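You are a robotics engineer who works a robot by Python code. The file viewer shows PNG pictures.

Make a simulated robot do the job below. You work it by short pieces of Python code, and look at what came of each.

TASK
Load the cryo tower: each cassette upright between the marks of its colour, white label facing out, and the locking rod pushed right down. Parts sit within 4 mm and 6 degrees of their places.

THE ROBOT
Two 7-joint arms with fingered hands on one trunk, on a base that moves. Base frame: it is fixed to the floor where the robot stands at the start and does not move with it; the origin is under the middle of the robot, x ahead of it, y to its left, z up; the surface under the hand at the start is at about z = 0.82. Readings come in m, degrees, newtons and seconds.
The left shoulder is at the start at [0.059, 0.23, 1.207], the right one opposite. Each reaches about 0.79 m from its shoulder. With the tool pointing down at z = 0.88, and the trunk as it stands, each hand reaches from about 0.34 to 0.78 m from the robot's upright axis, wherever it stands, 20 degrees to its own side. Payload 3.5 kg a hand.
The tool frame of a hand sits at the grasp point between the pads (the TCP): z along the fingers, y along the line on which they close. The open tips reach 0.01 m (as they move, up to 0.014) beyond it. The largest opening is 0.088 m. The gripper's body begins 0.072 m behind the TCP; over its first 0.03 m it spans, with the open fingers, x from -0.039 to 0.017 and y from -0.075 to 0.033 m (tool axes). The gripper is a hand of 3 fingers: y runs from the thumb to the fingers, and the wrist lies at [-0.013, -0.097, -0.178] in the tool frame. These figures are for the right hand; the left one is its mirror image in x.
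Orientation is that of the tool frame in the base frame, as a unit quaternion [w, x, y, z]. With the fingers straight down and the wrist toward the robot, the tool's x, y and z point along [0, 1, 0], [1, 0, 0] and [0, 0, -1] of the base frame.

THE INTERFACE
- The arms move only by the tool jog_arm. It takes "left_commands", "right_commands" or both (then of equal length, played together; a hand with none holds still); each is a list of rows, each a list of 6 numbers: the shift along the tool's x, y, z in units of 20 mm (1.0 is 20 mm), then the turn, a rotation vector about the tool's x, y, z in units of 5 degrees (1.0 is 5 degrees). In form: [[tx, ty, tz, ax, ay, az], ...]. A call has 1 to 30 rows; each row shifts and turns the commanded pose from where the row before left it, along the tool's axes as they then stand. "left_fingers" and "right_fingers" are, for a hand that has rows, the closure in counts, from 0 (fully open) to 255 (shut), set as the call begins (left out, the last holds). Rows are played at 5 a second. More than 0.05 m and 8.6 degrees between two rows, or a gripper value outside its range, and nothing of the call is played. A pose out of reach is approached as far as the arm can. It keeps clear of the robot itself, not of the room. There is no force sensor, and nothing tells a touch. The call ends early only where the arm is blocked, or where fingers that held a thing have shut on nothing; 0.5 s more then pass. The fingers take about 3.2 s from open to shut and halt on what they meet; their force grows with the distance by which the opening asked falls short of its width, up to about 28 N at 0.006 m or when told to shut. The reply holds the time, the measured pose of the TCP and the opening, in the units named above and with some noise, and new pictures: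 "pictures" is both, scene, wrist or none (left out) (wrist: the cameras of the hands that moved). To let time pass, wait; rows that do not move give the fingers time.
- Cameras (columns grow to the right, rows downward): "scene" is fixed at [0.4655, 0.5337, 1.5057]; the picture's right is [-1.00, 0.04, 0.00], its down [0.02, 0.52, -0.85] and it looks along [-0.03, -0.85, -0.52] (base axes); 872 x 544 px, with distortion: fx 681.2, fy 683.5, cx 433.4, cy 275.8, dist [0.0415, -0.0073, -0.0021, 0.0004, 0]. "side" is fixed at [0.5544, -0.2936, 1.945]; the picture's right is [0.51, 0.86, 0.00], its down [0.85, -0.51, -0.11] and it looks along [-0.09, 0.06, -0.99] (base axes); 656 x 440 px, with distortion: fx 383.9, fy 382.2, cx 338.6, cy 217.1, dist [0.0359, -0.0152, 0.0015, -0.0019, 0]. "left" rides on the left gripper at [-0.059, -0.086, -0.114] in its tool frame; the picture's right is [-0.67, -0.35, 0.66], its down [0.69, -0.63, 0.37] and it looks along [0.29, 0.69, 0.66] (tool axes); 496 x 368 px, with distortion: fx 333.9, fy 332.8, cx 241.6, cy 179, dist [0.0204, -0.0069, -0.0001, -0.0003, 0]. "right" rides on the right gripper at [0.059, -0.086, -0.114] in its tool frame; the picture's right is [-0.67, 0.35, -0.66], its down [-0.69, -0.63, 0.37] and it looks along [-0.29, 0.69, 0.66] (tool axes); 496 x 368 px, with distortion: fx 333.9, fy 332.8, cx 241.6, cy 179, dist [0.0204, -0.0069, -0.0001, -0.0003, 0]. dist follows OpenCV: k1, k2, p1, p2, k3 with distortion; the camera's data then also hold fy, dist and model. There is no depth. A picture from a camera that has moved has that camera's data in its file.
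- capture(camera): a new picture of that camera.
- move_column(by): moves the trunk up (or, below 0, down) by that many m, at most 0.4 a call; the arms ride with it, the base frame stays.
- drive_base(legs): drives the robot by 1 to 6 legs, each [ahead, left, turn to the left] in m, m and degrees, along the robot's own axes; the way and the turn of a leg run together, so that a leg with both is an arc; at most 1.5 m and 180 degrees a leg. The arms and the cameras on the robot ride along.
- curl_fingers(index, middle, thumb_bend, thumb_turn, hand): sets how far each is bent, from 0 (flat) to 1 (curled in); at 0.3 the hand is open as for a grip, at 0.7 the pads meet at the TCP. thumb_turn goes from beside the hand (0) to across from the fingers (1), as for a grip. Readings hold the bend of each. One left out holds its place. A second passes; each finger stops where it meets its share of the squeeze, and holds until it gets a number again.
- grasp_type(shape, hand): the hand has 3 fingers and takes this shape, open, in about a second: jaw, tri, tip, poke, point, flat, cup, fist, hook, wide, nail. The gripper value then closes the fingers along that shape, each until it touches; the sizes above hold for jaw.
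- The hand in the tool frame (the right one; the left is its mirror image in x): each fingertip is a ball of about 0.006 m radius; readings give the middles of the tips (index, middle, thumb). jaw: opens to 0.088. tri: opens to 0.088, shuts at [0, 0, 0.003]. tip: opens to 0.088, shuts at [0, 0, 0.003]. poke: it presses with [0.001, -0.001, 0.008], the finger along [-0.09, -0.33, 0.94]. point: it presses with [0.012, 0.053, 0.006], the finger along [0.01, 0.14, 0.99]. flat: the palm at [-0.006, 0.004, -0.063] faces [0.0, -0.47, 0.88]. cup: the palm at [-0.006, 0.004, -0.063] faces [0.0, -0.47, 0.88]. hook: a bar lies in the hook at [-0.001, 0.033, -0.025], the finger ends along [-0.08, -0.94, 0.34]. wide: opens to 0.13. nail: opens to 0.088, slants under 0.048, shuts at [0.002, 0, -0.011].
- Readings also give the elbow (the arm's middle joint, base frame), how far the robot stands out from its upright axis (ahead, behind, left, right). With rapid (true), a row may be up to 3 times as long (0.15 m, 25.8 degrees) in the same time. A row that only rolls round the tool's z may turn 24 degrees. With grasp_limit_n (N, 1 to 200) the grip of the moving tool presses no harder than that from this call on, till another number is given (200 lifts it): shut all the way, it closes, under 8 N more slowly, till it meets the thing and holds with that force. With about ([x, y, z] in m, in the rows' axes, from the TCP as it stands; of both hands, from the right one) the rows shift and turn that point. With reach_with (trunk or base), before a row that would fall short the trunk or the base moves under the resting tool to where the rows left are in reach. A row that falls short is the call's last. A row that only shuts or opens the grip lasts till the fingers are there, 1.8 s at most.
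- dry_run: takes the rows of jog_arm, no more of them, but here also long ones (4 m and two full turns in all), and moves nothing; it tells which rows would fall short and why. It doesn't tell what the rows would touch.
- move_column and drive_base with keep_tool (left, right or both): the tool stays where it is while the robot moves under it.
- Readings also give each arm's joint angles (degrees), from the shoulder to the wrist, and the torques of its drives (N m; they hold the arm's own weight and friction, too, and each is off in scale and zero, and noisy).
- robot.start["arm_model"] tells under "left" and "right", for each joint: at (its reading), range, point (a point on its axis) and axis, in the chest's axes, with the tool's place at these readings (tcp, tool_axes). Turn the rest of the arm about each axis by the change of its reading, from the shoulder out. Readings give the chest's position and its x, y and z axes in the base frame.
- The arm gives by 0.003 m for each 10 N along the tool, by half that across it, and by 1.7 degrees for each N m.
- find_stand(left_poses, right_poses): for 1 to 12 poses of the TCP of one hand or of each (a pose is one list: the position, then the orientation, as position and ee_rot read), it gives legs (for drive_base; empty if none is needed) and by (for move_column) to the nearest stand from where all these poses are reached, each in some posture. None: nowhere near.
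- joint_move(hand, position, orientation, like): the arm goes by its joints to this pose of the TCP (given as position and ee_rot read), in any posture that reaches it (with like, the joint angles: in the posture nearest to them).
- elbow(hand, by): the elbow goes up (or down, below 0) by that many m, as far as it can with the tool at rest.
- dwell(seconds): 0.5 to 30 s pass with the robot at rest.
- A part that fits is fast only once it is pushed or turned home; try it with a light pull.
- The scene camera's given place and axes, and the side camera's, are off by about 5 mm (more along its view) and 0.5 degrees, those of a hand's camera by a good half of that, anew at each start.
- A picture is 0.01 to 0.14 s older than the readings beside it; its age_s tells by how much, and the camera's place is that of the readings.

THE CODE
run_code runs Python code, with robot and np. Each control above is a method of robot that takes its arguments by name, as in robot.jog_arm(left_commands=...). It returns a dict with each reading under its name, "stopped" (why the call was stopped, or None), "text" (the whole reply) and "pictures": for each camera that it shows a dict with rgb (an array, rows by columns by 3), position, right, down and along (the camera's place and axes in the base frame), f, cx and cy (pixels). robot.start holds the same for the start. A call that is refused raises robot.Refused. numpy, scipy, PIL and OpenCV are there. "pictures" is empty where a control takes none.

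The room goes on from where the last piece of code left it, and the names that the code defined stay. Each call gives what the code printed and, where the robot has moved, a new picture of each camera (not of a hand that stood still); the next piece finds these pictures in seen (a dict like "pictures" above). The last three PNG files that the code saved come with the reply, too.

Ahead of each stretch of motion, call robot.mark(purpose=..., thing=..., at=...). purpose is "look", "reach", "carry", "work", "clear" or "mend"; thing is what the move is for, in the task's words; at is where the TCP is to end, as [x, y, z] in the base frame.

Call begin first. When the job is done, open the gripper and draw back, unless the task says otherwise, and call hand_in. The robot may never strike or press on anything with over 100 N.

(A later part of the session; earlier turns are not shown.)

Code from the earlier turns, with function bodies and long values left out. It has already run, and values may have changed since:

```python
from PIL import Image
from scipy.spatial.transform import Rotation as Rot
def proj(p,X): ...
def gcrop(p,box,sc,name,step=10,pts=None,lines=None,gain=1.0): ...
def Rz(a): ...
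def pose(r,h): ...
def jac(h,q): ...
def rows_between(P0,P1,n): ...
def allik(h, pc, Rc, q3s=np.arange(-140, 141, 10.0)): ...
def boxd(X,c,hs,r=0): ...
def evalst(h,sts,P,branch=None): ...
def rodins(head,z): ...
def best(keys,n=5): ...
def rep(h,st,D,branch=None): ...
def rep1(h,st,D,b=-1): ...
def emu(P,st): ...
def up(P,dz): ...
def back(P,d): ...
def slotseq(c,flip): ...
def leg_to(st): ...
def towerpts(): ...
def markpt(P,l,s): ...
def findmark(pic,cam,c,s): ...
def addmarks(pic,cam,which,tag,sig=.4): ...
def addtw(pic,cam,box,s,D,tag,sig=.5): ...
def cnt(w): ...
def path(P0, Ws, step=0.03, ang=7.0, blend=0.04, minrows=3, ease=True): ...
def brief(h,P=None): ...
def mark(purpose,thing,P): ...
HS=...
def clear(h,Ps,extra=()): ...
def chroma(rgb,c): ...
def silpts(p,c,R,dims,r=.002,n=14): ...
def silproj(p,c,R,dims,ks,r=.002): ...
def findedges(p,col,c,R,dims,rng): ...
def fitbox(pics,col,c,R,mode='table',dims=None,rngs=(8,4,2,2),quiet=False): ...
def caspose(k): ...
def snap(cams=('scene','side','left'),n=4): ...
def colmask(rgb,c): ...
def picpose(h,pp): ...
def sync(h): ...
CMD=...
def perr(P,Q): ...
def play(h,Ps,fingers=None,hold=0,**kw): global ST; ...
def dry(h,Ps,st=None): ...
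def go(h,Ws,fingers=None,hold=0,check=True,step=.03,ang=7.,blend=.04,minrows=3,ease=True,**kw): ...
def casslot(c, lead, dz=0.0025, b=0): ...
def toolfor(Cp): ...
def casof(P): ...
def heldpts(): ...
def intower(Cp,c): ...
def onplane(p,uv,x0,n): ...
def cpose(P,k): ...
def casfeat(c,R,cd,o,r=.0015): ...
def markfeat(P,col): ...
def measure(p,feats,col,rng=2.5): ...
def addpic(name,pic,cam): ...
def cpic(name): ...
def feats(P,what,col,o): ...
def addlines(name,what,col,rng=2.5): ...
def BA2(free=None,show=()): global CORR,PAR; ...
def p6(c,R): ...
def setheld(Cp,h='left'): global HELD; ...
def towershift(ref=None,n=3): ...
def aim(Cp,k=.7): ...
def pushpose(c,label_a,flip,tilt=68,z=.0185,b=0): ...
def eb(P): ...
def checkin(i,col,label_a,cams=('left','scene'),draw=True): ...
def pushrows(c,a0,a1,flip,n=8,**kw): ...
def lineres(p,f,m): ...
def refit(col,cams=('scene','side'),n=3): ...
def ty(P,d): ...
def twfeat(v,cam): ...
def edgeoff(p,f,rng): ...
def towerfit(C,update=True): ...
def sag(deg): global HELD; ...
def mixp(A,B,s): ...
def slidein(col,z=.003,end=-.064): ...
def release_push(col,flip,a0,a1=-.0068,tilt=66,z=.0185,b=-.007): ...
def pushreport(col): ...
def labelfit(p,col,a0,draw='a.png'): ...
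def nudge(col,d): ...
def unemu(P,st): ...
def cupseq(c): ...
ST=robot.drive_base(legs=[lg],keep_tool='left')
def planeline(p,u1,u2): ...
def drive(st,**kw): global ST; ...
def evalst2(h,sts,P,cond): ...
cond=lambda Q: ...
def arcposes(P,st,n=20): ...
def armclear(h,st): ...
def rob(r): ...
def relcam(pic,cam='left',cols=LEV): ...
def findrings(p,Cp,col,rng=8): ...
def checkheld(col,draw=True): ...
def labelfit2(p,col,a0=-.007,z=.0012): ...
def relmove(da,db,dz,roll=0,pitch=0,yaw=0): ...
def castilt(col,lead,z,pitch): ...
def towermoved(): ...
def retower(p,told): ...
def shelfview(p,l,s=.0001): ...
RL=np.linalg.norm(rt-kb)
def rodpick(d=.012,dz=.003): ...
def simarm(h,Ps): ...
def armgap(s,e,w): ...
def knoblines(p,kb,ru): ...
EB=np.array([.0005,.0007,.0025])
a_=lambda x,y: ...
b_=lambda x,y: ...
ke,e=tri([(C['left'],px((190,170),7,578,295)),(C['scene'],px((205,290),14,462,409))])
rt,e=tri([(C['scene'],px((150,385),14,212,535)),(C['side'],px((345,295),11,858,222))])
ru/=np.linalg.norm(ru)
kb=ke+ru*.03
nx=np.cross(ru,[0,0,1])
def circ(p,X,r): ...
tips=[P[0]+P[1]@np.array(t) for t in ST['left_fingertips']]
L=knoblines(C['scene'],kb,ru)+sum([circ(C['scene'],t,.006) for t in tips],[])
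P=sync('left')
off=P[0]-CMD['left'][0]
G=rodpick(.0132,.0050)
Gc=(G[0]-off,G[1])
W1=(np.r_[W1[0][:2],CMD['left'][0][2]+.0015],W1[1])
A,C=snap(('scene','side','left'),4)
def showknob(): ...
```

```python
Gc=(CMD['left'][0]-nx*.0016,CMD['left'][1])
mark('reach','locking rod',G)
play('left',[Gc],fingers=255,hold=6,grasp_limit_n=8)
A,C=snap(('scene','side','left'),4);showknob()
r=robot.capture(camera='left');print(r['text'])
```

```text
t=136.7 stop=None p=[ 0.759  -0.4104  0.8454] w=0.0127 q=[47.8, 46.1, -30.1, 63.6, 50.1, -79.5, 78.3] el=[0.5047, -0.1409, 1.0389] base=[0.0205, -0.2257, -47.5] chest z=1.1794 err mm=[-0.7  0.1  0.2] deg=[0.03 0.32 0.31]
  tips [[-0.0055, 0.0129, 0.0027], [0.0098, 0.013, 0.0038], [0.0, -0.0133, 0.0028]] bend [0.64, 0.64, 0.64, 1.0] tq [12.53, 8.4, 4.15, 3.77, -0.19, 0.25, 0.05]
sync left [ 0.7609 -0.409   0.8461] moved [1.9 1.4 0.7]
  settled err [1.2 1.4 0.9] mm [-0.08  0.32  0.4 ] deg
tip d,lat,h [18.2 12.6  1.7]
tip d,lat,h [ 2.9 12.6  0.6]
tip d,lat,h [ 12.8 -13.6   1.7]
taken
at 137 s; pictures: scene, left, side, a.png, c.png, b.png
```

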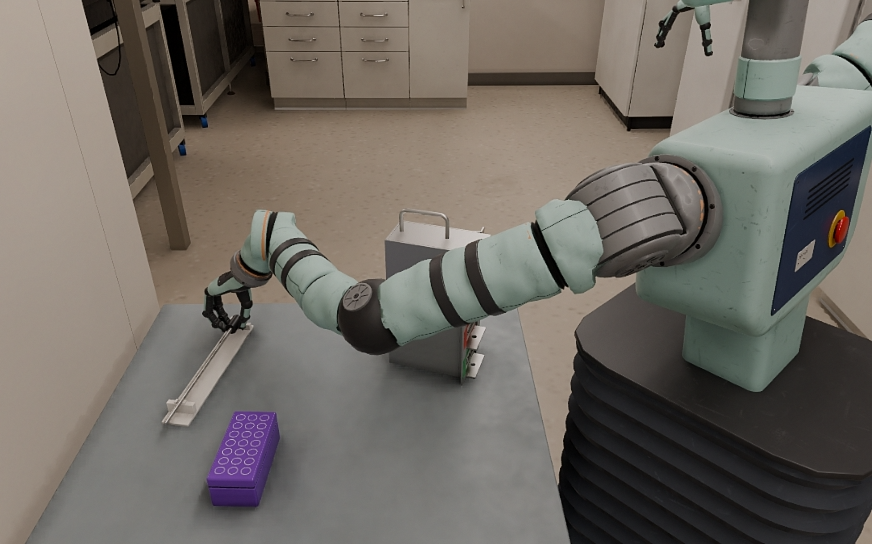

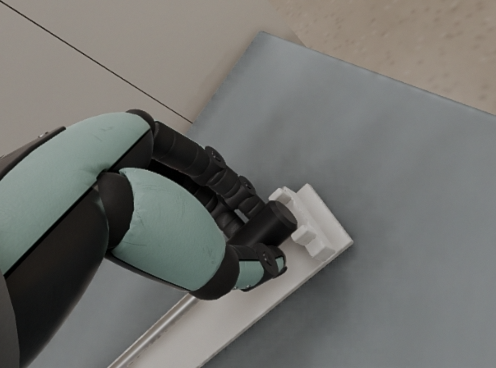

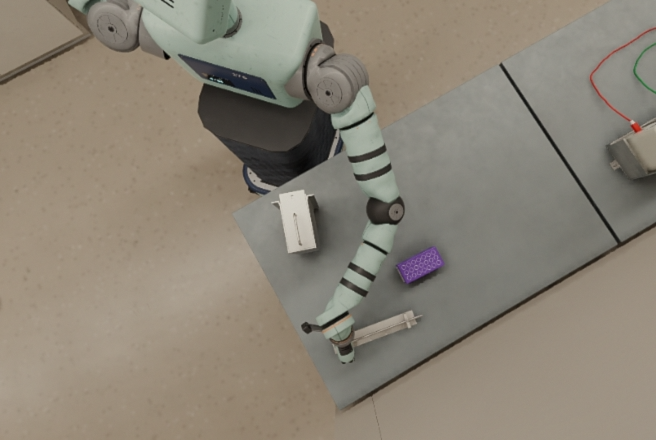

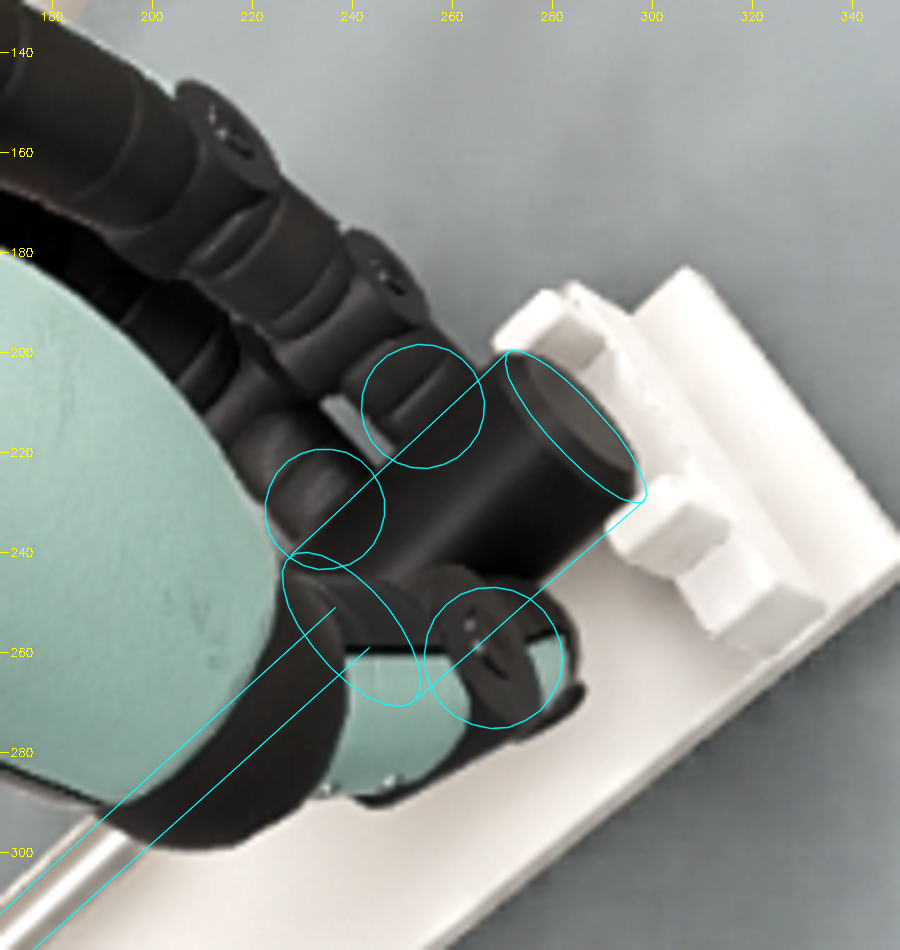

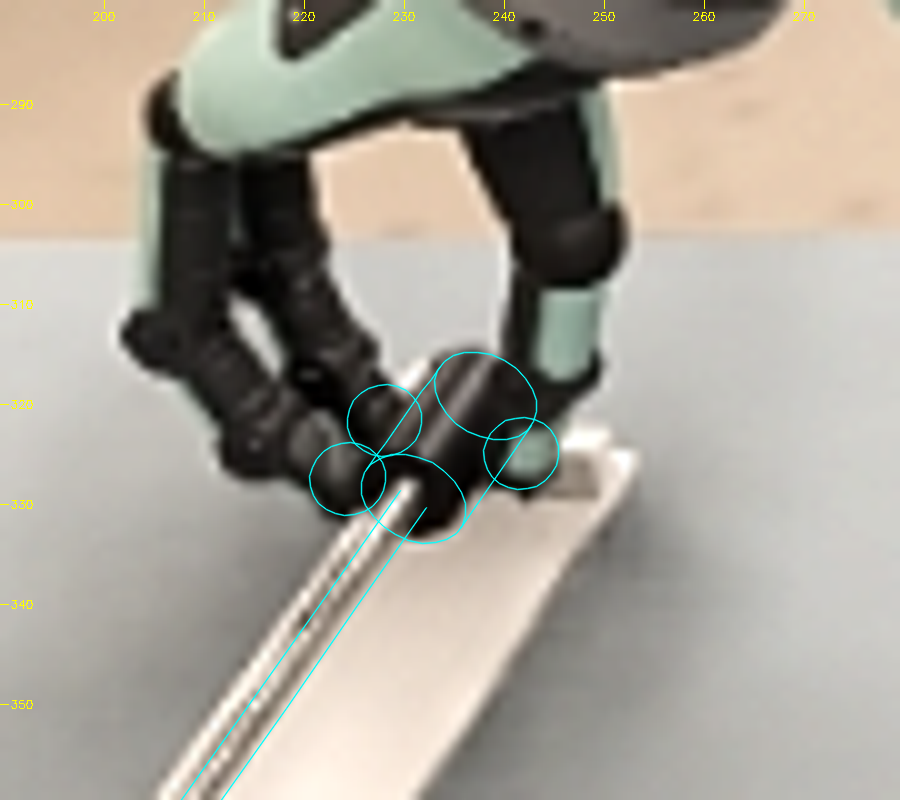

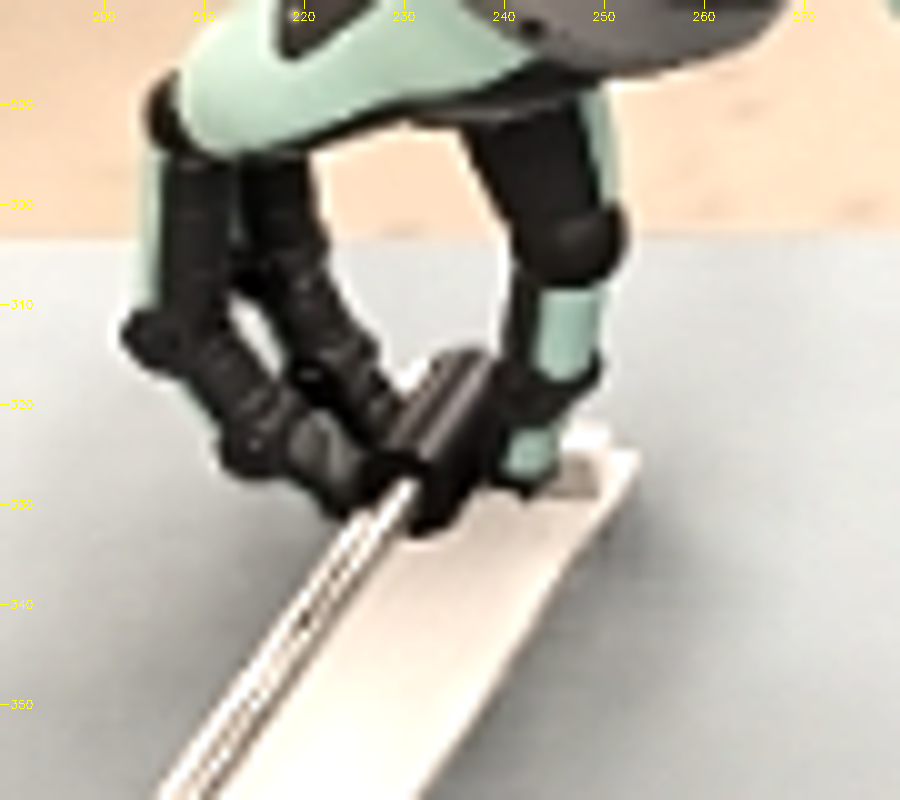

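```python
P0=CMD['left'];Pm=pose(ST,'left');off=np.array([.0005,.001,.001])
TIPT=P0[1].T@(rt-(P0[0]+off));print('tip in tool',TIPT)
# close view of the front saddle
gcrop(C['scene'],(150,380,220,440),12,'/tmp/a.png',10,pts=proj(C['scene'],[rt,rt-ru*.04,rt-ru*.03,rt-ru*.02]),gain=1.2)
gcrop(C['side'],(390,295,440,345),16,'/tmp/b.png',10,pts=proj(C['side'],[rt,rt-ru*.04,rt-ru*.03,rt-ru*.02]),gain=1.2)
SP=rt-ru*.036-[0,0,.0025]
def erect(th,yaw=0,dz=0):
    M=Rot.from_rotvec(-nx*np.radians(th)).as_matrix()
    t1=min(th,32.);M1=Rot.from_rotvec(-nx*np.radians(t1)).as_matrix();tip=SP+M1@(rt-SP)
    R=Rz(yaw)@M@P0[1]
    return tip+[0,0,dz]-R@TIPT-off,R
for th in(0,10,20,32,45,60,90):
    P=erect(th);print(th,P[0],P[0]+off+P[1]@TIPT,P[1][:,2])
Ps=[erect(t) for t in np.linspace(0,90,19)[1:]]
print(dry('left',Ps))
for o in simarm('left',Ps)[1::2]: print(o)
```

```text
tip in tool [0.2362 0.0009 0.0033]
0 [ 0.7597 -0.4105  0.8452] [ 0.8069 -0.178   0.8429] [ 0.  0. -1.]
10 [ 0.7605 -0.4065  0.8799] [ 0.8069 -0.1781  0.8367] [-0.0337 -0.1704 -0.9848]
20 [ 0.7624 -0.3967  0.9133] [ 0.8066 -0.1793  0.8305] [-0.0663 -0.3355 -0.9397]
32 [ 0.7662 -0.3776  0.9504] [ 0.8061 -0.182   0.8235] [-0.1028 -0.5199 -0.848 ]
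45 [ 0.7728 -0.3444  0.9918] [ 0.8061 -0.182   0.8235] [-0.1371 -0.6937 -0.7071]
60 [ 0.7824 -0.2959  1.0287] [ 0.8061 -0.182   0.8235] [-0.1679 -0.8496 -0.5   ]
90 [ 0.8053 -0.1796  1.0587] [ 0.8061 -0.182   0.8235] [-0.1939 -0.981  -0.    ]
every row is in reach
(array([ 44.,  51., -25.,  70.,  56., -75.,  78.]), array([ 0.5089, -0.1099,  1.0456]), 0.082)
(array([ 39.,  55., -19.,  76.,  62., -71.,  77.]), array([ 0.5098, -0.0774,  1.0507]), 0.11)
(array([ 34.,  59., -13.,  79.,  69., -64.,  74.]), array([ 0.5067, -0.0461,  1.0551]), 0.14)
(array([ 28.,  62.,  -5.,  81.,  79., -58.,  69.]), array([ 0.5002, -0.0153,  1.0594]), 0.175)
(array([ 22.,  64.,   3.,  81.,  91., -53.,  60.]), array([0.49  , 0.0106, 1.0593]), 0.186)
(array([ 16.,  63.,  12.,  79., 104., -52.,  51.]), array([0.4778, 0.0272, 1.0507]), 0.193)
(array([ 13.,  60.,  21.,  74., 117., -55.,  42.]), array([0.4667, 0.033 , 1.0365]), 0.194)
(array([ 13.,  56.,  29.,  68., 128., -61.,  35.]), array([0.4597, 0.0309, 1.0237]), 0.193)
(array([ 14.,  54.,  35.,  59., 139., -70.,  31.]), array([0.459 , 0.024 , 1.0169]), 0.19)
at 137 s; pictures: scene, side, a.png, b.png
```

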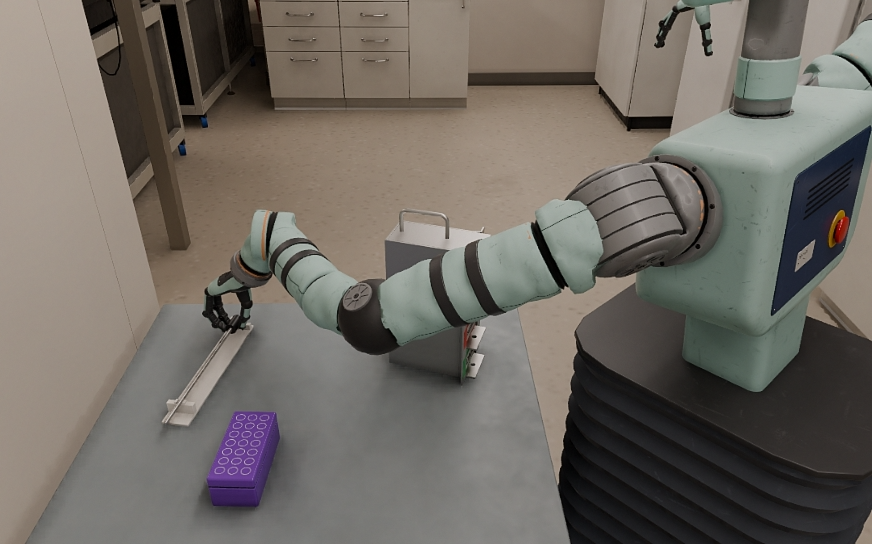

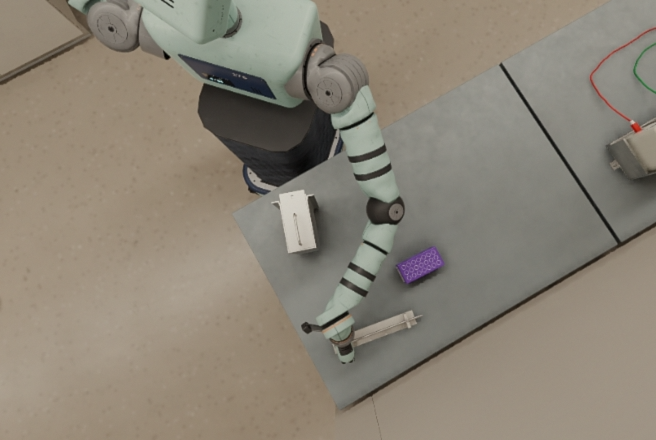

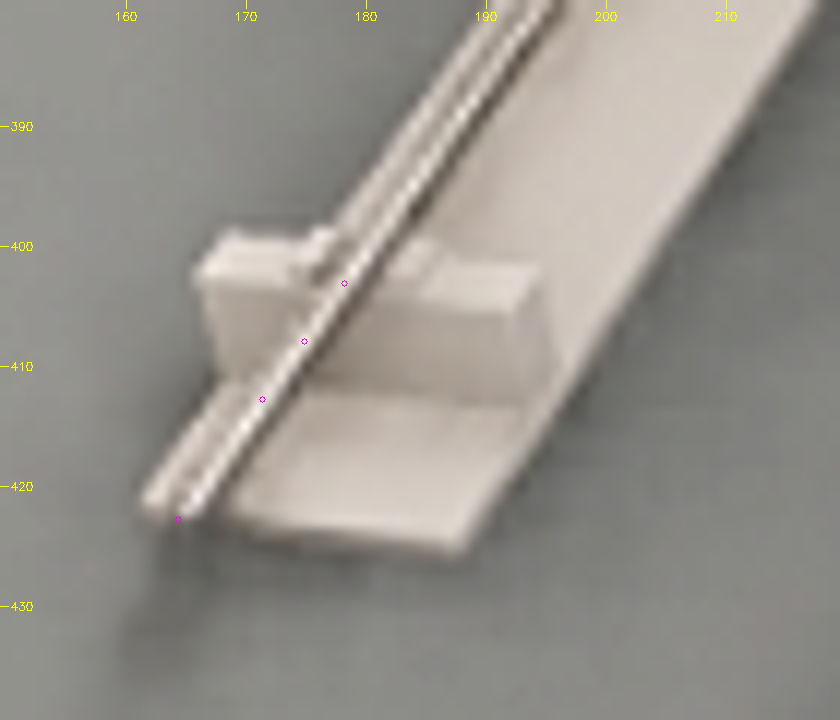

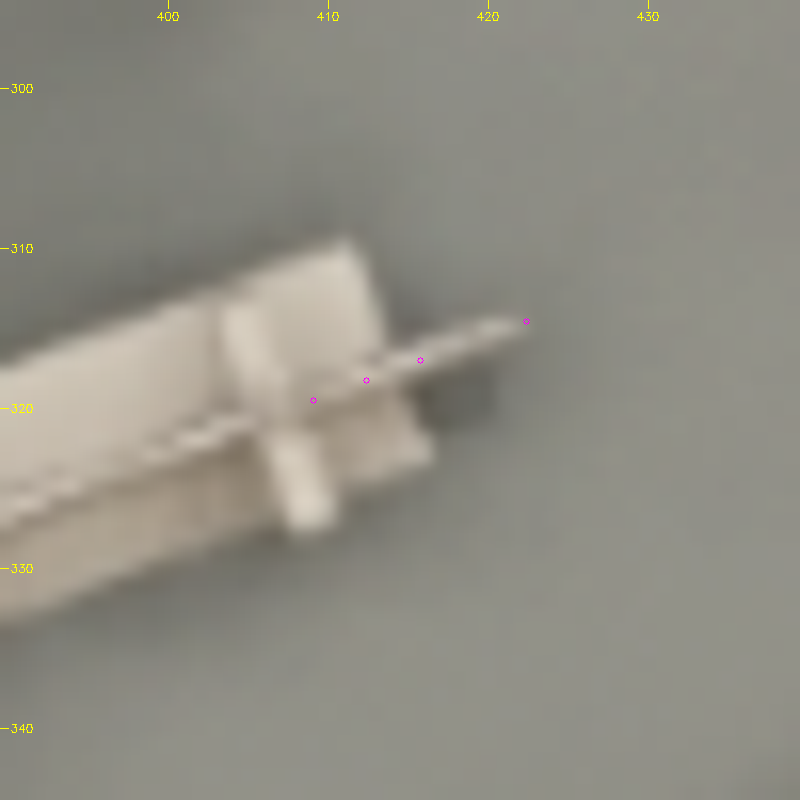

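```python
SP=rt-ru*.041-[0,0,.0025]
def erect(th,yaw=0,dz=0):
    M=Rot.from_rotvec(-nx*np.radians(th)).as_matrix()
    t1=min(th,27.);M1=Rot.from_rotvec(-nx*np.radians(t1)).as_matrix();tip=SP+M1@(rt-SP)
    R=Rz(yaw)@M@P0[1]
    return tip+[0,0,dz]-R@TIPT-off,R
ths=[.7,2,4,7,10.5,14.5,18.5,22.5,26.5,30.5,34,37,39,40]
Ps=[erect(t,0,.001*min(1,t/20)) for t in ths]
mark('carry','locking rod',rodins(-50,.02))
play('left',Ps)
A,C=snap(('scene','side','left'),4)
def showrod(boxs=None):
    P=pose(ST,'left');tips=[P[0]+P[1]@np.array(t) for t in ST['left_fingertips']]
    k=P[0]+P[1]@KBT;u=P[1]@RUT
    L=knoblines(C['left'],k,u)+sum([circ(C['left'],t,.006) for t in tips],[])
    gcrop(C['left'],(70,130,350,368),4,'/tmp/a.png',20,lines=L,gain=1.6)
    for c,n in(('scene','b'),('side','c')):
        U=proj(C[c],[k,k+u*RL]);lo=np.floor(U.min(0)-30).astype(int);hi=np.ceil(U.max(0)+30).astype(int)
        L=knoblines(C[c],k,u)+sum([circ(C[c],t,.006) for t in tips],[])
        gcrop(C[c],(lo[0],lo[1],hi[0],hi[1]),int(1000//max(hi-lo)),f'/tmp/{n}.png',10,lines=L,gain=1.3)
KBT=np.array([.013,0,.003]);RUT=np.array([1.,0,0])
showrod()
```

```text
t=139.9 stop=None p=[ 0.7705 -0.3585  0.979 ] w=0.0121 q=[27.9, 63.8, -5.9, 81.6, 80.1, -57.6, 69.1] el=[0.4994, -0.0139, 1.065] base=[0.0205, -0.2257, -47.5] chest z=1.1795 err mm=[ 0.3 -1.   0.6] deg=[-0.11  0.35  0.  ]
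  tips [[-0.0051, 0.0123, 0.0042], [0.0097, 0.0125, 0.003], [0.0007, -0.0134, 0.0022]] bend [0.64, 0.64, 0.64, 1.0] tq [8.75, 11.34, 5.33, 3.8, 0.14, 0.71, -0.02]
sync left [ 0.7715 -0.3575  0.9797] moved [1.  1.  0.7]
  settled err [1.3 0.  1.4] mm [-0.2   0.35 -0.06] deg
at 140 s; pictures: scene, left, side, a.png, b.png, c.png
```

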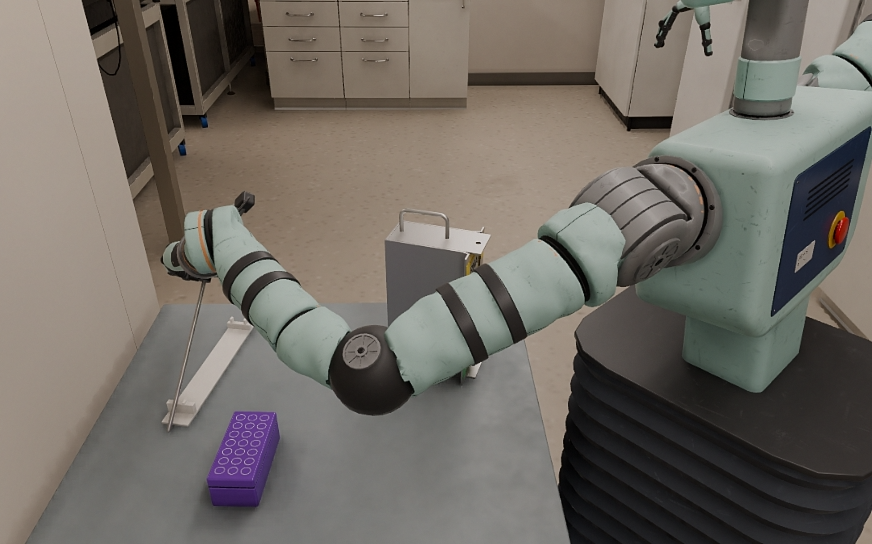

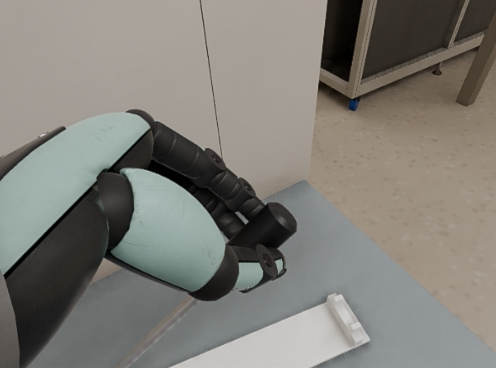

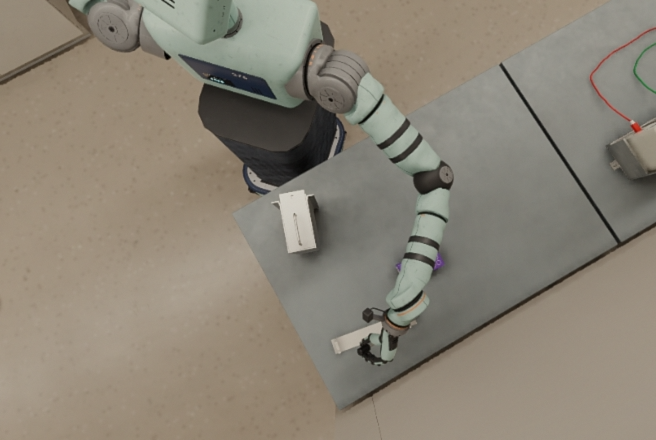

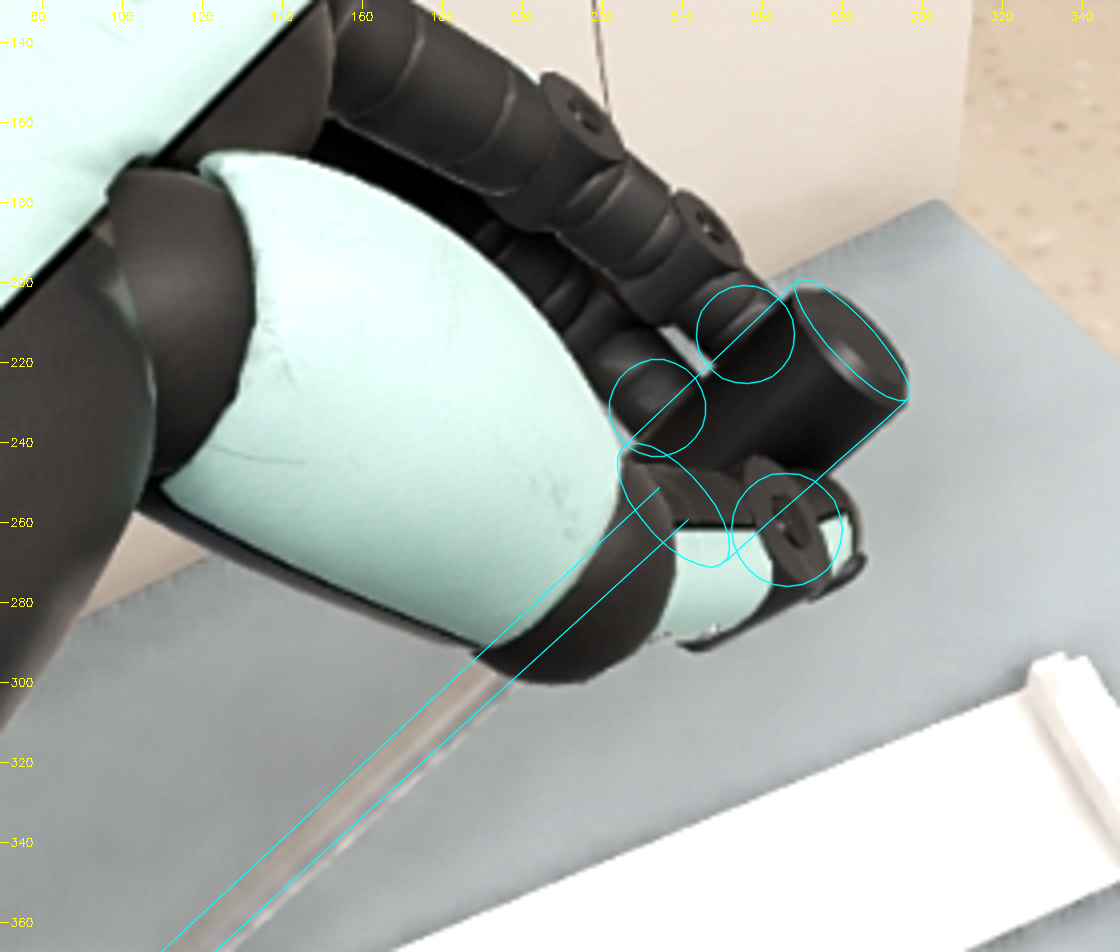

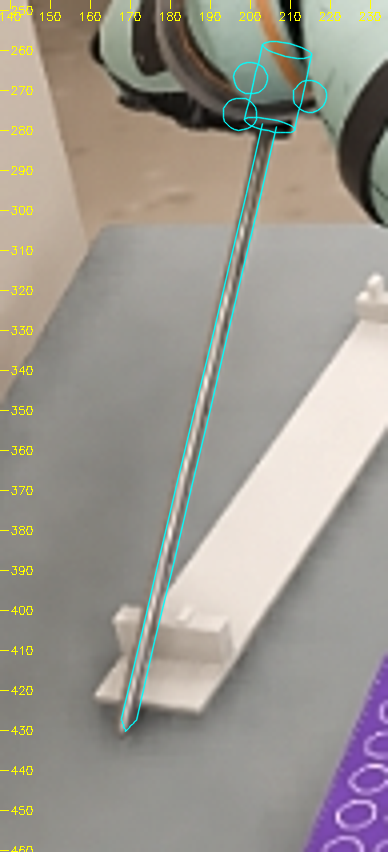

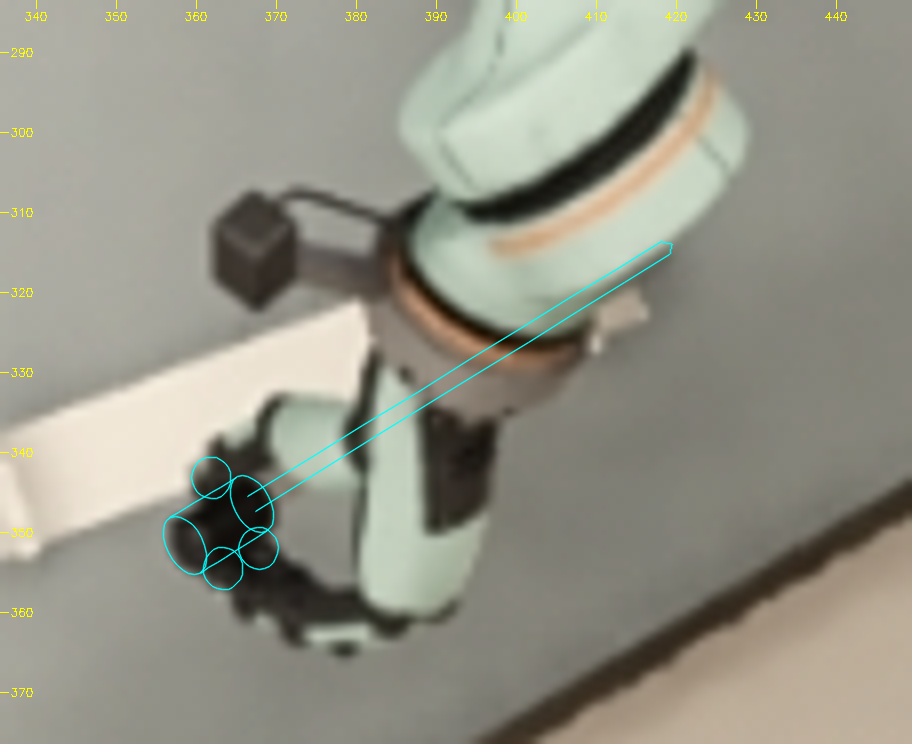

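```python
rngs=np.array([j['range'] for j in (robot.start['arm_model']['left']['joints'] if 'joints' in robot.start['arm_model']['left'] else [])]) if isinstance(robot.start['arm_model']['left'],dict) and 'joints' in robot.start['arm_model']['left'] else None
print(rngs if rngs is not None else robot.start['arm_model']['left'])
```

```text
{'at': [137.98, 39.77, -82.08, 100.34, 130.13, -104.32, 123.25], 'range': [[-66.0, 170.0], [-23.0, 147.0], [-147.0, 147.0], [2.0, 144.0], [-164.0, 164.0], [-164.0, 164.0], [-172.0, 172.0]], 'point': [[0.0379, 0.1748, 0.0008], [0.0511, 0.2319, 0.0339], [0.1069, 0.2469, 0.1034], [0.2412, 0.2532, 0.2682], [0.2631, 0.1615, 0.286], [0.2706, -0.0325, 0.2762], [0.3083, -0.0326, 0.2362]], 'axis': [[0.0004, -0.9558, -0.2941], [-0.7441, -0.1967, 0.6384], [-0.6167, -0.1651, -0.7697], [0.7724, 0.0617, -0.6321], [-0.0387, 0.998, 0.0501], [-0.8702, 0.4742, -0.1341], [-0.686, 0.0017, 0.7276]], 'slides': [False, False, False, False, False, False, False], 'tcp': [0.3865, -0.0456, 0.1102], 'tool_axes': [[-0.0003, 1.0, -0.0027], [0.9939, 0.0006, 0.1099], [0.1099, -0.0026, -0.9939]]}
at 140 s; pictures: none, as the robot has not moved
```

```python
rngs=np.array(robot.start['arm_model']['left']['range'])
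res=[]
for a in(-47.5,-40,-30):
  for x in(-.15,-.22,-.3):
    for y in(-.05,-.15,-.23,-.32):
      for head in(-50,-60):
        st=(x,y,a,0);T=emu(rodins(head,.28),st);B=emu(rodins(head,.02),st)
        Ps=[erect(t) for t in(50,60,70,80,90)]+rows_between(erect(90),T,6)+rows_between(T,B,4)
        o=simarm('left',Ps);Q=np.array([q for q,_,_ in o]);m=np.minimum(Q-rngs[:,0],rngs[:,1]-Q).min()
        res.append((m,st,head,np.round(T[0],3),Q[10],Q[-1],np.round(o[-1][1][2],3)))
res.sort(key=lambda r:-r[0])
for r in res[:26]: print(*r)
```

```text
-7.0 (-0.3, -0.05, -47.5, 0) -50 [ 0.688 -0.494  1.322] [ 83.  64. -49. 101. 150. 112. -54.] [ 58.  55. -62.  99. 128. 107. -27.] 1.093
-7.0 (-0.22, -0.05, -40, 0) -60 [ 0.568 -0.568  1.322] [ 89.  57. -54. 110. 155. 111. -51.] [ 64.  49. -70. 107. 126. 106. -27.] 1.094
-8.0 (-0.3, -0.15, -30, 0) -50 [ 0.607 -0.587  1.322] [ 89.  56. -56. 101. 160.  99. -46.] [ 65.  48. -69.  98. 132.  95. -21.] 1.097
-9.0 (-0.3, -0.05, -30, 0) -60 [ 0.577 -0.682  1.322] [102.  47. -71.  84. 173.  79. -31.] [ 79.  38. -82.  81. 143.  80.  -6.] 1.131
-10.0 (-0.22, -0.15, -30, 0) -60 [ 0.531 -0.563  1.322] [ 86.  60. -50. 117. 162. 104. -49.] [ 59.  52. -67. 115. 127.  97. -25.] 1.082
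-13.0 (-0.15, -0.15, -47.5, 0) -50 [ 0.538 -0.394  1.322] [-59. 137.  93. 131. 157. 142. -48.] [-77. 160.  56. 129. 118. 165. -24.] 1.252
-13.0 (-0.3, -0.05, -40, 0) -60 [ 0.648 -0.579  1.322] [ 84.  56. -48.  96. 162.  91. -48.] [ 58.  48. -58.  94. 134.  83. -21.] 1.075
-14.0 (-0.22, -0.23, -30, 0) -60 [ 0.555 -0.486  1.322] [114.  85. -87. 129. 178.  86. -20.] [  84.   68. -105.  126.  128.  105.   -2.] 1.205
-15.0 (-0.3, -0.15, -47.5, 0) -50 [ 0.688 -0.394  1.322] [-50. 131.  68. 109. 179.  93. -21.] [-78. 149.  53. 107. 150. 107.  13.] 1.257
-17.0 (-0.22, -0.15, -47.5, 0) -50 [ 0.608 -0.394  1.322] [-58. 132.  84. 123. 169. 117. -33.] [-83. 150.  61. 120. 135. 132.  -5.] 1.242
-17.0 (-0.15, -0.15, -40, 0) -60 [ 0.512 -0.46   1.322] [-47. 139.  79. 128. 179. 107. -22.] [-72. 164.  51. 126. 136. 132.   2.] 1.268
-18.0 (-0.22, -0.15, -40, 0) -50 [ 0.581 -0.469  1.322] [-43. 145.  67. 116. 181. 104. -18.] [-70. 165.  49. 113. 152. 122.  11.] 1.273
-19.0 (-0.22, -0.23, -40, 0) -50 [ 0.592 -0.39   1.322] [-59. 126.  86. 128. 173. 107. -30.] [-85. 145.  61. 125. 130. 126.  -3.] 1.241
-19.0 (-0.15, -0.23, -30, 0) -50 [ 0.488 -0.465  1.322] [-54. 142.  88. 130. 174. 116. -28.] [-75. 166.  56. 127. 131. 140.  -6.] 1.257
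-21.0 (-0.15, -0.15, -40, 0) -50 [ 0.512 -0.46   1.322] [-55. 146.  87. 125. 167. 130. -36.] [-75. 168.  58. 122. 134. 148. -11.] 1.253
-21.0 (-0.3, -0.23, -40, 0) -60 [ 0.671 -0.4    1.322] [-53. 122.  72. 113. 185.  67. -15.] [-83. 139.  55. 111. 138.  88.  22.] 1.252
-21.0 (-0.3, -0.32, -30, 0) -50 [ 0.658 -0.425  1.322] [-59. 126.  79. 112. 183.  72. -17.] [-87. 142.  62. 110. 139.  90.  17.] 1.24
-22.0 (-0.22, -0.23, -40, 0) -60 [ 0.592 -0.39   1.322] [  50.   69.   -4.  135.   55. -111.  182.] [ 14.  60. -24. 133.  -5. -83. 194.] 1.018
-23.0 (-0.15, -0.15, -47.5, 0) -60 [ 0.538 -0.394  1.322] [-66. 129.  98. 135. 168. 120. -37.] [-89. 149.  65. 132. 117. 141. -17.] 1.225
-23.0 (-0.15, -0.23, -40, 0) -50 [ 0.522 -0.381  1.322] [-69. 131. 104. 138. 162. 132. -46.] [-89. 151.  64. 135. 106. 158. -29.] 1.224
-23.0 (-0.22, -0.32, -30, 0) -60 [ 0.582 -0.401  1.322] [-54. 116.  79. 128. 187.  69. -18.] [-84. 136.  56. 125. 126.  94.  16.] 1.251
-24.0 (-0.22, -0.23, -30, 0) -50 [ 0.555 -0.486  1.322] [-33. 145.  57. 119. 188.  89.  -6.] [-64. 169.  41. 117. 152. 114.  22.] 1.294
-24.0 (-0.3, -0.32, -30, 0) -60 [ 0.658 -0.425  1.322] [ -6. 166.  -8. 113. 161.  42.  74.] [-55. 171.   7. 110. 142.  93.  63.] 1.322
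-27.0 (-0.15, -0.05, -30, 0) -50 [ 0.434 -0.637  1.322] [ 96.  32. -56. 103. 129. 140. -71.] [ 72.  26. -76. 100. 111. 133. -45.] 1.079
-28.0 (-0.22, -0.32, -30, 0) -50 [ 0.582 -0.401  1.322] [  54.   70.   -9.  135.   56. -115.  186.] [ 19.  62. -32. 133.  -3. -89. 200.] 1.032
-32.0 (-0.3, -0.23, -47.5, 0) -50 [ 0.688 -0.314  1.322] [ -1. 177. -19. 122. 190.  49.  59.] [-53. 179.  -2. 119. 169.  99.  67.] 1.328
at 140 s; pictures: none, as the robot has not moved
```

```python
import time
def simq(Ps,q0=None,h='left'):
    q=np.array(ST[h+'_joint angles'] if q0 is None else q0,float);cp=np.array(ST['chest position']);cR=np.array(ST['chest axes']).T;out=[];El=[]
    for P in Ps:
        for it in range(2):
            p,R,pts,J=jac(h,q);e=np.r_[cR.T@(P[0]-cp)-p,Rot.from_matrix(cR.T@P[1]@R.T).as_rotvec()];q=q+np.degrees(J.T@np.linalg.solve(J@J.T+1e-5*np.eye(6),e))
        out.append(q);El.append(pts[3]@cR.T+cp)
    return np.array(out),np.array(El)
Q0,_=simq([erect(t) for t in range(45,91,5)]);print(Q0[-1])
E90=erect(90);res=[];t0=time.time()
for a in(-47.5,-35,-22):
  for x in(-.2,-.28,-.36):
    for y in(-.1,-.22,-.34,-.45):
      for head in(-45,-60):
        st=(x,y,a,0);T=emu(rodins(head,.28),st);B=emu(rodins(head,.02),st)
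        W=mixp(E90,T,.15);W=(np.r_[W[0][:2],1.27],W[1])
        P1=rows_between(E90,W,6)+rows_between(W,T,10);Ps=P1+rows_between(T,B,7)
        Q,El=simq(Ps,Q0[-1]);m=np.minimum(Q-rngs[:,0],rngs[:,1]-Q).min()
        res.append((round(min(m,-Q[:,5].max())),round(m),st,head,np.round(T[0],3),np.round(Q[15]),np.round(Q[-1]),np.round(El[-1][2],3)))
res.sort(key=lambda r:-r[0]);print(time.time()-t0)
for r in res[:30]: print(*r)
```

```text
[ 13.5646  54.4415  35.0393  58.732  139.832  -69.3545  31.1296]
0.7149167060852051
18 26 (-0.36, -0.45, -47.5, 0) -60 [ 0.748 -0.094  1.322] [-36.  75.  72. 109.  66. -45. 133.] [-23.  45.  39. 109.  31. -18. 123.] 0.997
17 17 (-0.36, -0.45, -35, 0) -60 [ 0.76  -0.254  1.322] [-15.  93.  42. 103.  55. -36. 148.] [ -5.  56.  16. 104.   9. -20. 148.] 1.012
15 15 (-0.28, -0.45, -35, 0) -60 [ 0.681 -0.237  1.322] [-25.  84.  59. 121.  58. -51. 153.] [-18.  49.  23. 122.   8. -27. 149.] 0.996
12 12 (-0.28, -0.45, -47.5, 0) -60 [ 0.668 -0.094  1.322] [-43.  66.  82. 126.  68. -54. 142.] [-31.  33.  42. 126.  30. -22. 122.] 0.98
6 6 (-0.36, -0.45, -47.5, 0) -45 [ 0.748 -0.094  1.322] [-31.  77.  67. 116.  50. -67. 160.] [-22.  45.  33. 117.  -3. -41. 165.] 0.995
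5 5 (-0.36, -0.34, -47.5, 0) -60 [ 0.748 -0.204  1.322] [-21.  87.  52. 113.  50. -56. 160.] [-13.  53.  21. 113.  -3. -35. 165.] 1.007
3 3 (-0.28, -0.45, -47.5, 0) -45 [ 0.668 -0.094  1.322] [-40.  71.  80. 133.  57. -78. 167.] [-32.  36.  34. 133.  -6. -46. 167.] 0.989
0 0 (-0.2, -0.45, -35, 0) -60 [ 0.603 -0.22   1.322] [-34.  77.  75. 137.  64. -61. 160.] [-29.  39.  25. 137.   6. -29. 147.] 0.986
-3 -3 (-0.28, -0.34, -47.5, 0) -60 [ 0.668 -0.204  1.322] [-29.  82.  65. 130.  55. -70. 168.] [-24.  50.  21. 130.  -8. -45. 175.] 1.012
-4 -4 (-0.2, -0.45, -47.5, 0) -60 [ 0.588 -0.094  1.322] [-51.  58.  95. 141.  74. -59. 150.] [-39.  19.  43. 140.  36. -23. 113.] 0.974
-10 -10 (-0.36, -0.45, -22, 0) -60 [ 0.734 -0.42   1.322] [ 63.  93. -39.  99.  46. -32. 158.] [ 23.  65. -18.  96. -14. -22. 182.] 1.055
-11 -11 (-0.36, -0.34, -35, 0) -60 [ 0.736 -0.362  1.322] [ 39.  95. -11. 108.  44. -51. 169.] [ 12.  64.  -9. 106. -10. -40. 183.] 1.042
-12 -12 (-0.2, -0.45, -47.5, 0) -45 [ 0.588 -0.094  1.322] [-50.  65.  95. 147.  67. -86. 176.] [-40.  23.  32. 147. -10. -44. 161.] 0.981
-15 -15 (-0.2, -0.34, -47.5, 0) -60 [ 0.588 -0.204  1.322] [-37.  80.  79. 145.  64. -84. 179.] [-35.  51.  16. 145. -17. -57. 187.] 1.036
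-18 -18 (-0.2, -0.45, -22, 0) -60 [ 0.59  -0.351  1.322] [-13.  97.  44. 131.  51. -52. 174.] [ -8.  67.  -4. 131. -16. -42. 188.] 1.055
-20 -20 (-0.28, -0.34, -22, 0) -60 [ 0.615 -0.485  1.322] [ 65.  79. -30. 117.  45. -67. 173.] [ 31.  63. -35. 115.  -9. -54. 192.] 1.053
-25 -25 (-0.36, -0.45, -35, 0) -45 [ 0.76  -0.254  1.322] [-10.  97.  36. 110.  43. -60. 176.] [ -4.  70.   0. 111. -10. -53. 197.] 1.071
-28 -28 (-0.28, -0.45, -35, 0) -45 [ 0.681 -0.237  1.322] [-21.  89.  54. 127.  51. -76. 178.] [-18.  68.   7. 128. -10. -64. 200.] 1.072
-31 -31 (-0.2, -0.22, -22, 0) -60 [ 0.491 -0.559  1.322] [  78.   55.  -38.  123.   47. -103.  187.] [ 50.  50. -60. 121.  -1. -88. 203.] 1.051
-32 -32 (-0.28, -0.34, -22, 0) -45 [ 0.615 -0.485  1.322] [ 68.  68. -30. 119.  45. -98. 184.] [ 40.  60. -47. 117.  -0. -85. 204.] 1.058
-33 -33 (-0.28, -0.1, -47.5, 0) -60 [ 0.668 -0.444  1.322] [  63.   68.  -24.  115.   42. -103.  183.] [ 36.  61. -40. 113.   1. -89. 205.] 1.054
-34 -34 (-0.28, -0.1, -35, 0) -60 [ 0.606 -0.579  1.322] [ 80.  55. -43. 103.  37. -94. 184.] [ 56.  49. -58. 101.   1. -84. 206.] 1.067
-35 -35 (-0.36, -0.1, -22, 0) -60 [ 0.584 -0.736  1.322] [ 98.  39. -64.  68.  30. -60. 179.] [ 74.  30. -70.  64.  -7. -56. 207.] 1.101
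-36 -36 (-0.2, -0.45, -35, 0) -45 [ 0.603 -0.22   1.322] [-33.  85.  72. 143.  61. -89. 184.] [-31.  69.   7. 142. -13. -76. 208.] 1.094
-41 -41 (-0.36, -0.22, -47.5, 0) -45 [ 0.748 -0.324  1.322] [ 51.  85. -17. 112.  44. -99. 188.] [ 26.  72. -32. 111.   6. -92. 213.] 1.088
-41 -41 (-0.28, -0.34, -35, 0) -60 [ 0.658 -0.344  1.322] [ -6. 105.  32. 123.  45. -59. 186.] [  3.  74. -14. 124. -12. -58. 202.] 1.085
-41 -41 (-0.36, -0.22, -22, 0) -60 [ 0.635 -0.627  1.322] [ 98.  63. -72.  89.  34. -56. 185.] [ 69.  52. -73.  86.  -7. -58. 213.] 1.121
-42 -42 (-0.36, -0.34, -47.5, 0) -45 [ 0.748 -0.204  1.322] [-18.  94.  46. 117.  45. -80. 183.] [-11.  79.  -2. 117.  -2. -77. 214.] 1.114
-43 -43 (-0.36, -0.22, -47.5, 0) -60 [ 0.748 -0.324  1.322] [ 42. 103. -20. 112.  42. -64. 186.] [ 20.  82. -31. 110.  -5. -67. 215.] 1.126
-47 -47 (-0.36, -0.34, -22, 0) -60 [ 0.687 -0.519  1.322] [ 95.  83. -73.  99.  34. -44. 183.] [ 59.  70. -68.  97. -16. -49. 219.] 1.138
at 140 s; pictures: none, as the robot has not moved
```

```python
res=[]
for a in(-47.5,-40,-30):
  for x in(-.24,-.3,-.36,-.42):
    for y in(-.25,-.33,-.40,-.47):
      for head in(-70,-78,-85):
        st=(x,y,a,0);T=emu(rodins(head,.28),st);B=emu(rodins(head,.02),st)
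        W=mixp(E90,T,.3);W=(np.r_[W[0][:2],1.2],W[1])
        P1=rows_between(E90,W,6)+rows_between(W,T,10);Ps=P1+rows_between(T,B,7)
        Q,El=simq(Ps,Q0[-1]);m=np.minimum(Q-rngs[:,0],rngs[:,1]-Q)[4:].min()
        res.append((round(min(m,-Q[:,5].max())),round(m),st,head,np.round(T[0],3),np.round(Q[15]),np.round(Q[-1]),np.round(El[-1][2],3),Ps))
res.sort(key=lambda r:-r[0])
for r in res[:40]: print(*r[:-1])
```

```text
31 31 (-0.42, -0.4, -30, 0) -85 [ 0.796 -0.384  1.322] [ 54.  73.  -4.  66. 116. -48.  69.] [ 31.  48.  12.  65. 123. -43.  32.] 1.01
30 30 (-0.3, -0.4, -47.5, 0) -85 [ 0.688 -0.144  1.322] [-36.  74.  73. 108. 110. -39.  93.] [-20.  40.  44. 108. 113. -35.  48.] 0.974
30 30 (-0.36, -0.4, -40, 0) -85 [ 0.753 -0.239  1.322] [ -4.  87.  39.  90. 118. -35.  79.] [  0.  49.  29.  91. 117. -36.  43.] 0.987
30 30 (-0.36, -0.47, -40, 0) -78 [ 0.762 -0.17   1.322] [-18.  83.  55.  90. 115. -38.  82.] [ -6.  47.  38.  91. 117. -37.  43.] 0.984
30 33 (-0.42, -0.33, -30, 0) -85 [ 0.775 -0.451  1.322] [ 61.  69. -13.  69. 105. -41.  78.] [ 35.  45.   3.  67. 115. -33.  35.] 1.009
30 30 (-0.42, -0.47, -30, 0) -78 [ 0.818 -0.318  1.322] [ 43.  80.   2.  69. 118. -44.  70.] [ 23.  50.  18.  68. 122. -41.  33.] 1.007
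29 29 (-0.36, -0.4, -47.5, 0) -85 [ 0.748 -0.144  1.322] [-23.  79.  62.  93. 117. -42.  81.] [-10.  45.  42.  94. 118. -40.  43.] 0.979
29 29 (-0.36, -0.47, -47.5, 0) -78 [ 0.748 -0.074  1.322] [-32.  75.  72.  93. 116. -44.  82.] [-14.  42.  51.  93. 118. -42.  44.] 0.976
29 29 (-0.42, -0.4, -40, 0) -85 [ 0.812 -0.247  1.322] [ 23.  85.  18.  73. 125. -43.  68.] [ 13.  51.  27.  73. 124. -43.  35.] 1.001
29 29 (-0.42, -0.47, -40, 0) -78 [ 0.821 -0.178  1.322] [  5.  86.  34.  73. 124. -42.  69.] [  6.  51.  35.  74. 122. -43.  36.] 0.998
29 29 (-0.24, -0.47, -30, 0) -85 [ 0.646 -0.264  1.322] [-18.  82.  54. 109. 118. -36.  88.] [-11.  45.  29. 110. 117. -36.  46.] 0.976
29 29 (-0.3, -0.47, -30, 0) -85 [ 0.703 -0.282  1.322] [  1.  86.  35.  96. 124. -38.  77.] [  1.  48.  26.  96. 121. -40.  42.] 0.981
29 29 (-0.36, -0.47, -30, 0) -85 [ 0.76  -0.3    1.322] [ 26.  83.  15.  80. 128. -45.  69.] [ 13.  50.  22.  80. 126. -46.  37.] 0.993
28 28 (-0.3, -0.47, -47.5, 0) -85 [ 0.688 -0.074  1.322] [-35.  68.  79. 101. 125. -51.  81.] [-18.  35.  56. 101. 125. -53.  45.] 0.963
28 31 (-0.42, -0.33, -47.5, 0) -85 [ 0.808 -0.214  1.322] [  2.  89.  31.  80. 117. -33.  77.] [  5.  51.  29.  81. 116. -33.  40.] 0.996
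28 28 (-0.42, -0.4, -47.5, 0) -85 [ 0.808 -0.144  1.322] [ -4.  84.  46.  75. 125. -46.  69.] [  2.  50.  40.  76. 124. -46.  37.] 0.994
28 28 (-0.42, -0.47, -47.5, 0) -78 [ 0.808 -0.074  1.322] [-17.  81.  60.  76. 122. -47.  71.] [ -4.  49.  48.  77. 123. -46.  37.] 0.992
28 28 (-0.3, -0.47, -40, 0) -85 [ 0.702 -0.162  1.322] [-23.  76.  64.  99. 123. -46.  81.] [-12.  42.  43. 100. 123. -47.  44.] 0.971
28 28 (-0.36, -0.47, -40, 0) -85 [ 0.762 -0.17   1.322] [ -8.  82.  50.  84. 128. -49.  71.] [ -2.  47.  40.  85. 126. -50.  39.] 0.984
28 28 (-0.42, -0.47, -30, 0) -85 [ 0.818 -0.318  1.322] [ 50.  75.   4.  60. 126. -57.  62.] [ 28.  51.  19.  58. 130. -54.  29.] 1.019
27 27 (-0.36, -0.47, -47.5, 0) -85 [ 0.748 -0.074  1.322] [-24.  75.  69.  86. 128. -54.  73.] [-10.  43.  53.  86. 127. -55.  40.] 0.978
27 30 (-0.3, -0.47, -40, 0) -78 [ 0.702 -0.162  1.322] [-33.  77.  68. 105. 108. -37.  93.] [-17.  43.  40. 106. 112. -32.  48.] 0.98
27 27 (-0.42, -0.47, -40, 0) -85 [ 0.821 -0.178  1.322] [ 17.  84.  30.  65. 134. -55.  62.] [ 11.  53.  35.  65. 131. -56.  32.] 1.008
27 31 (-0.36, -0.4, -30, 0) -85 [ 0.739 -0.366  1.322] [ 37.  84.  -0.  86. 115. -35.  80.] [ 16.  50.  11.  85. 117. -33.  41.] 0.995
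26 30 (-0.42, -0.4, -47.5, 0) -78 [ 0.808 -0.144  1.322] [-16.  86.  51.  82. 111. -34.  81.] [ -3.  50.  37.  84. 114. -32.  42.] 0.994
26 26 (-0.42, -0.47, -47.5, 0) -85 [ 0.808 -0.074  1.322] [ -7.  82.  56.  67. 133. -58.  63.] [ -0.  51.  49.  68. 131. -59.  34.] 1.002
26 26 (-0.24, -0.47, -40, 0) -85 [ 0.643 -0.154  1.322] [-35.  70.  75. 113. 120. -44.  89.] [-21.  35.  46. 113. 120. -45.  47.] 0.962
26 32 (-0.42, -0.33, -40, 0) -85 [ 0.803 -0.317  1.322] [ 36.  85.   1.  77. 112. -34.  79.] [ 18.  51.  16.  76. 116. -31.  38.] 1.003
26 31 (-0.36, -0.47, -30, 0) -78 [ 0.76  -0.3    1.322] [ 17.  90.  16.  87. 118. -31.  79.] [  9.  51.  20.  87. 116. -32.  42.] 0.994
24 31 (-0.42, -0.47, -47.5, 0) -70 [ 0.808 -0.074  1.322] [-29.  82.  64.  84. 106. -35.  86.] [-10.  49.  44.  85. 111. -30.  44.] 0.994
24 33 (-0.42, -0.4, -30, 0) -78 [ 0.796 -0.384  1.322] [ 51.  78. -10.  74. 104. -36.  83.] [ 26.  50.   7.  73. 113. -28.  38.] 1.007
23 23 (-0.3, -0.47, -47.5, 0) -78 [ 0.688 -0.074  1.322] [-43.  67.  81. 107. 113. -42.  91.] [-23.  34.  53. 107. 115. -40.  48.] 0.968
22 22 (-0.24, -0.47, -47.5, 0) -85 [ 0.628 -0.074  1.322] [-44.  61.  86. 114. 125. -48.  86.] [-25.  27.  58. 114. 123. -53.  48.] 0.953
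22 31 (-0.3, -0.4, -40, 0) -85 [ 0.693 -0.232  1.322] [-24.  83.  57. 105. 108. -33.  93.] [-12.  47.  31. 106. 111. -28.  49.] 0.987
22 31 (-0.42, -0.4, -40, 0) -78 [ 0.812 -0.247  1.322] [ 12.  92.  19.  80. 114. -29.  79.] [  9.  52.  23.  80. 113. -29.  41.] 1.001
20 20 (-0.24, -0.47, -40, 0) -78 [ 0.643 -0.154  1.322] [-43.  70.  79. 118. 104. -37. 102.] [-27.  37.  42. 118. 109. -29.  51.] 0.981
19 36 (-0.42, -0.25, -30, 0) -85 [ 0.751 -0.527  1.322] [ 69.  62. -22.  68.  90. -37.  88.] [ 42.  43.  -9.  65. 108. -22.  38.] 1.018
18 18 (-0.24, -0.4, -47.5, 0) -85 [ 0.628 -0.144  1.322] [-46.  67.  82. 121. 106. -37. 102.] [-29.  34.  45. 121. 110. -31.  51.] 0.977
18 32 (-0.42, -0.47, -40, 0) -70 [ 0.821 -0.178  1.322] [-11.  91.  41.  81. 107. -28.  85.] [  1.  53.  30.  82. 110. -25.  44.] 1.002
18 40 (-0.42, -0.25, -30, 0) -70 [ 0.751 -0.527  1.322] [ 66.  59. -19.  79.  50. -46. 128.] [ 39.  42. -12.  77.  15. -18. 129.] 1.005
at 140 s; pictures: none, as the robot has not moved
```

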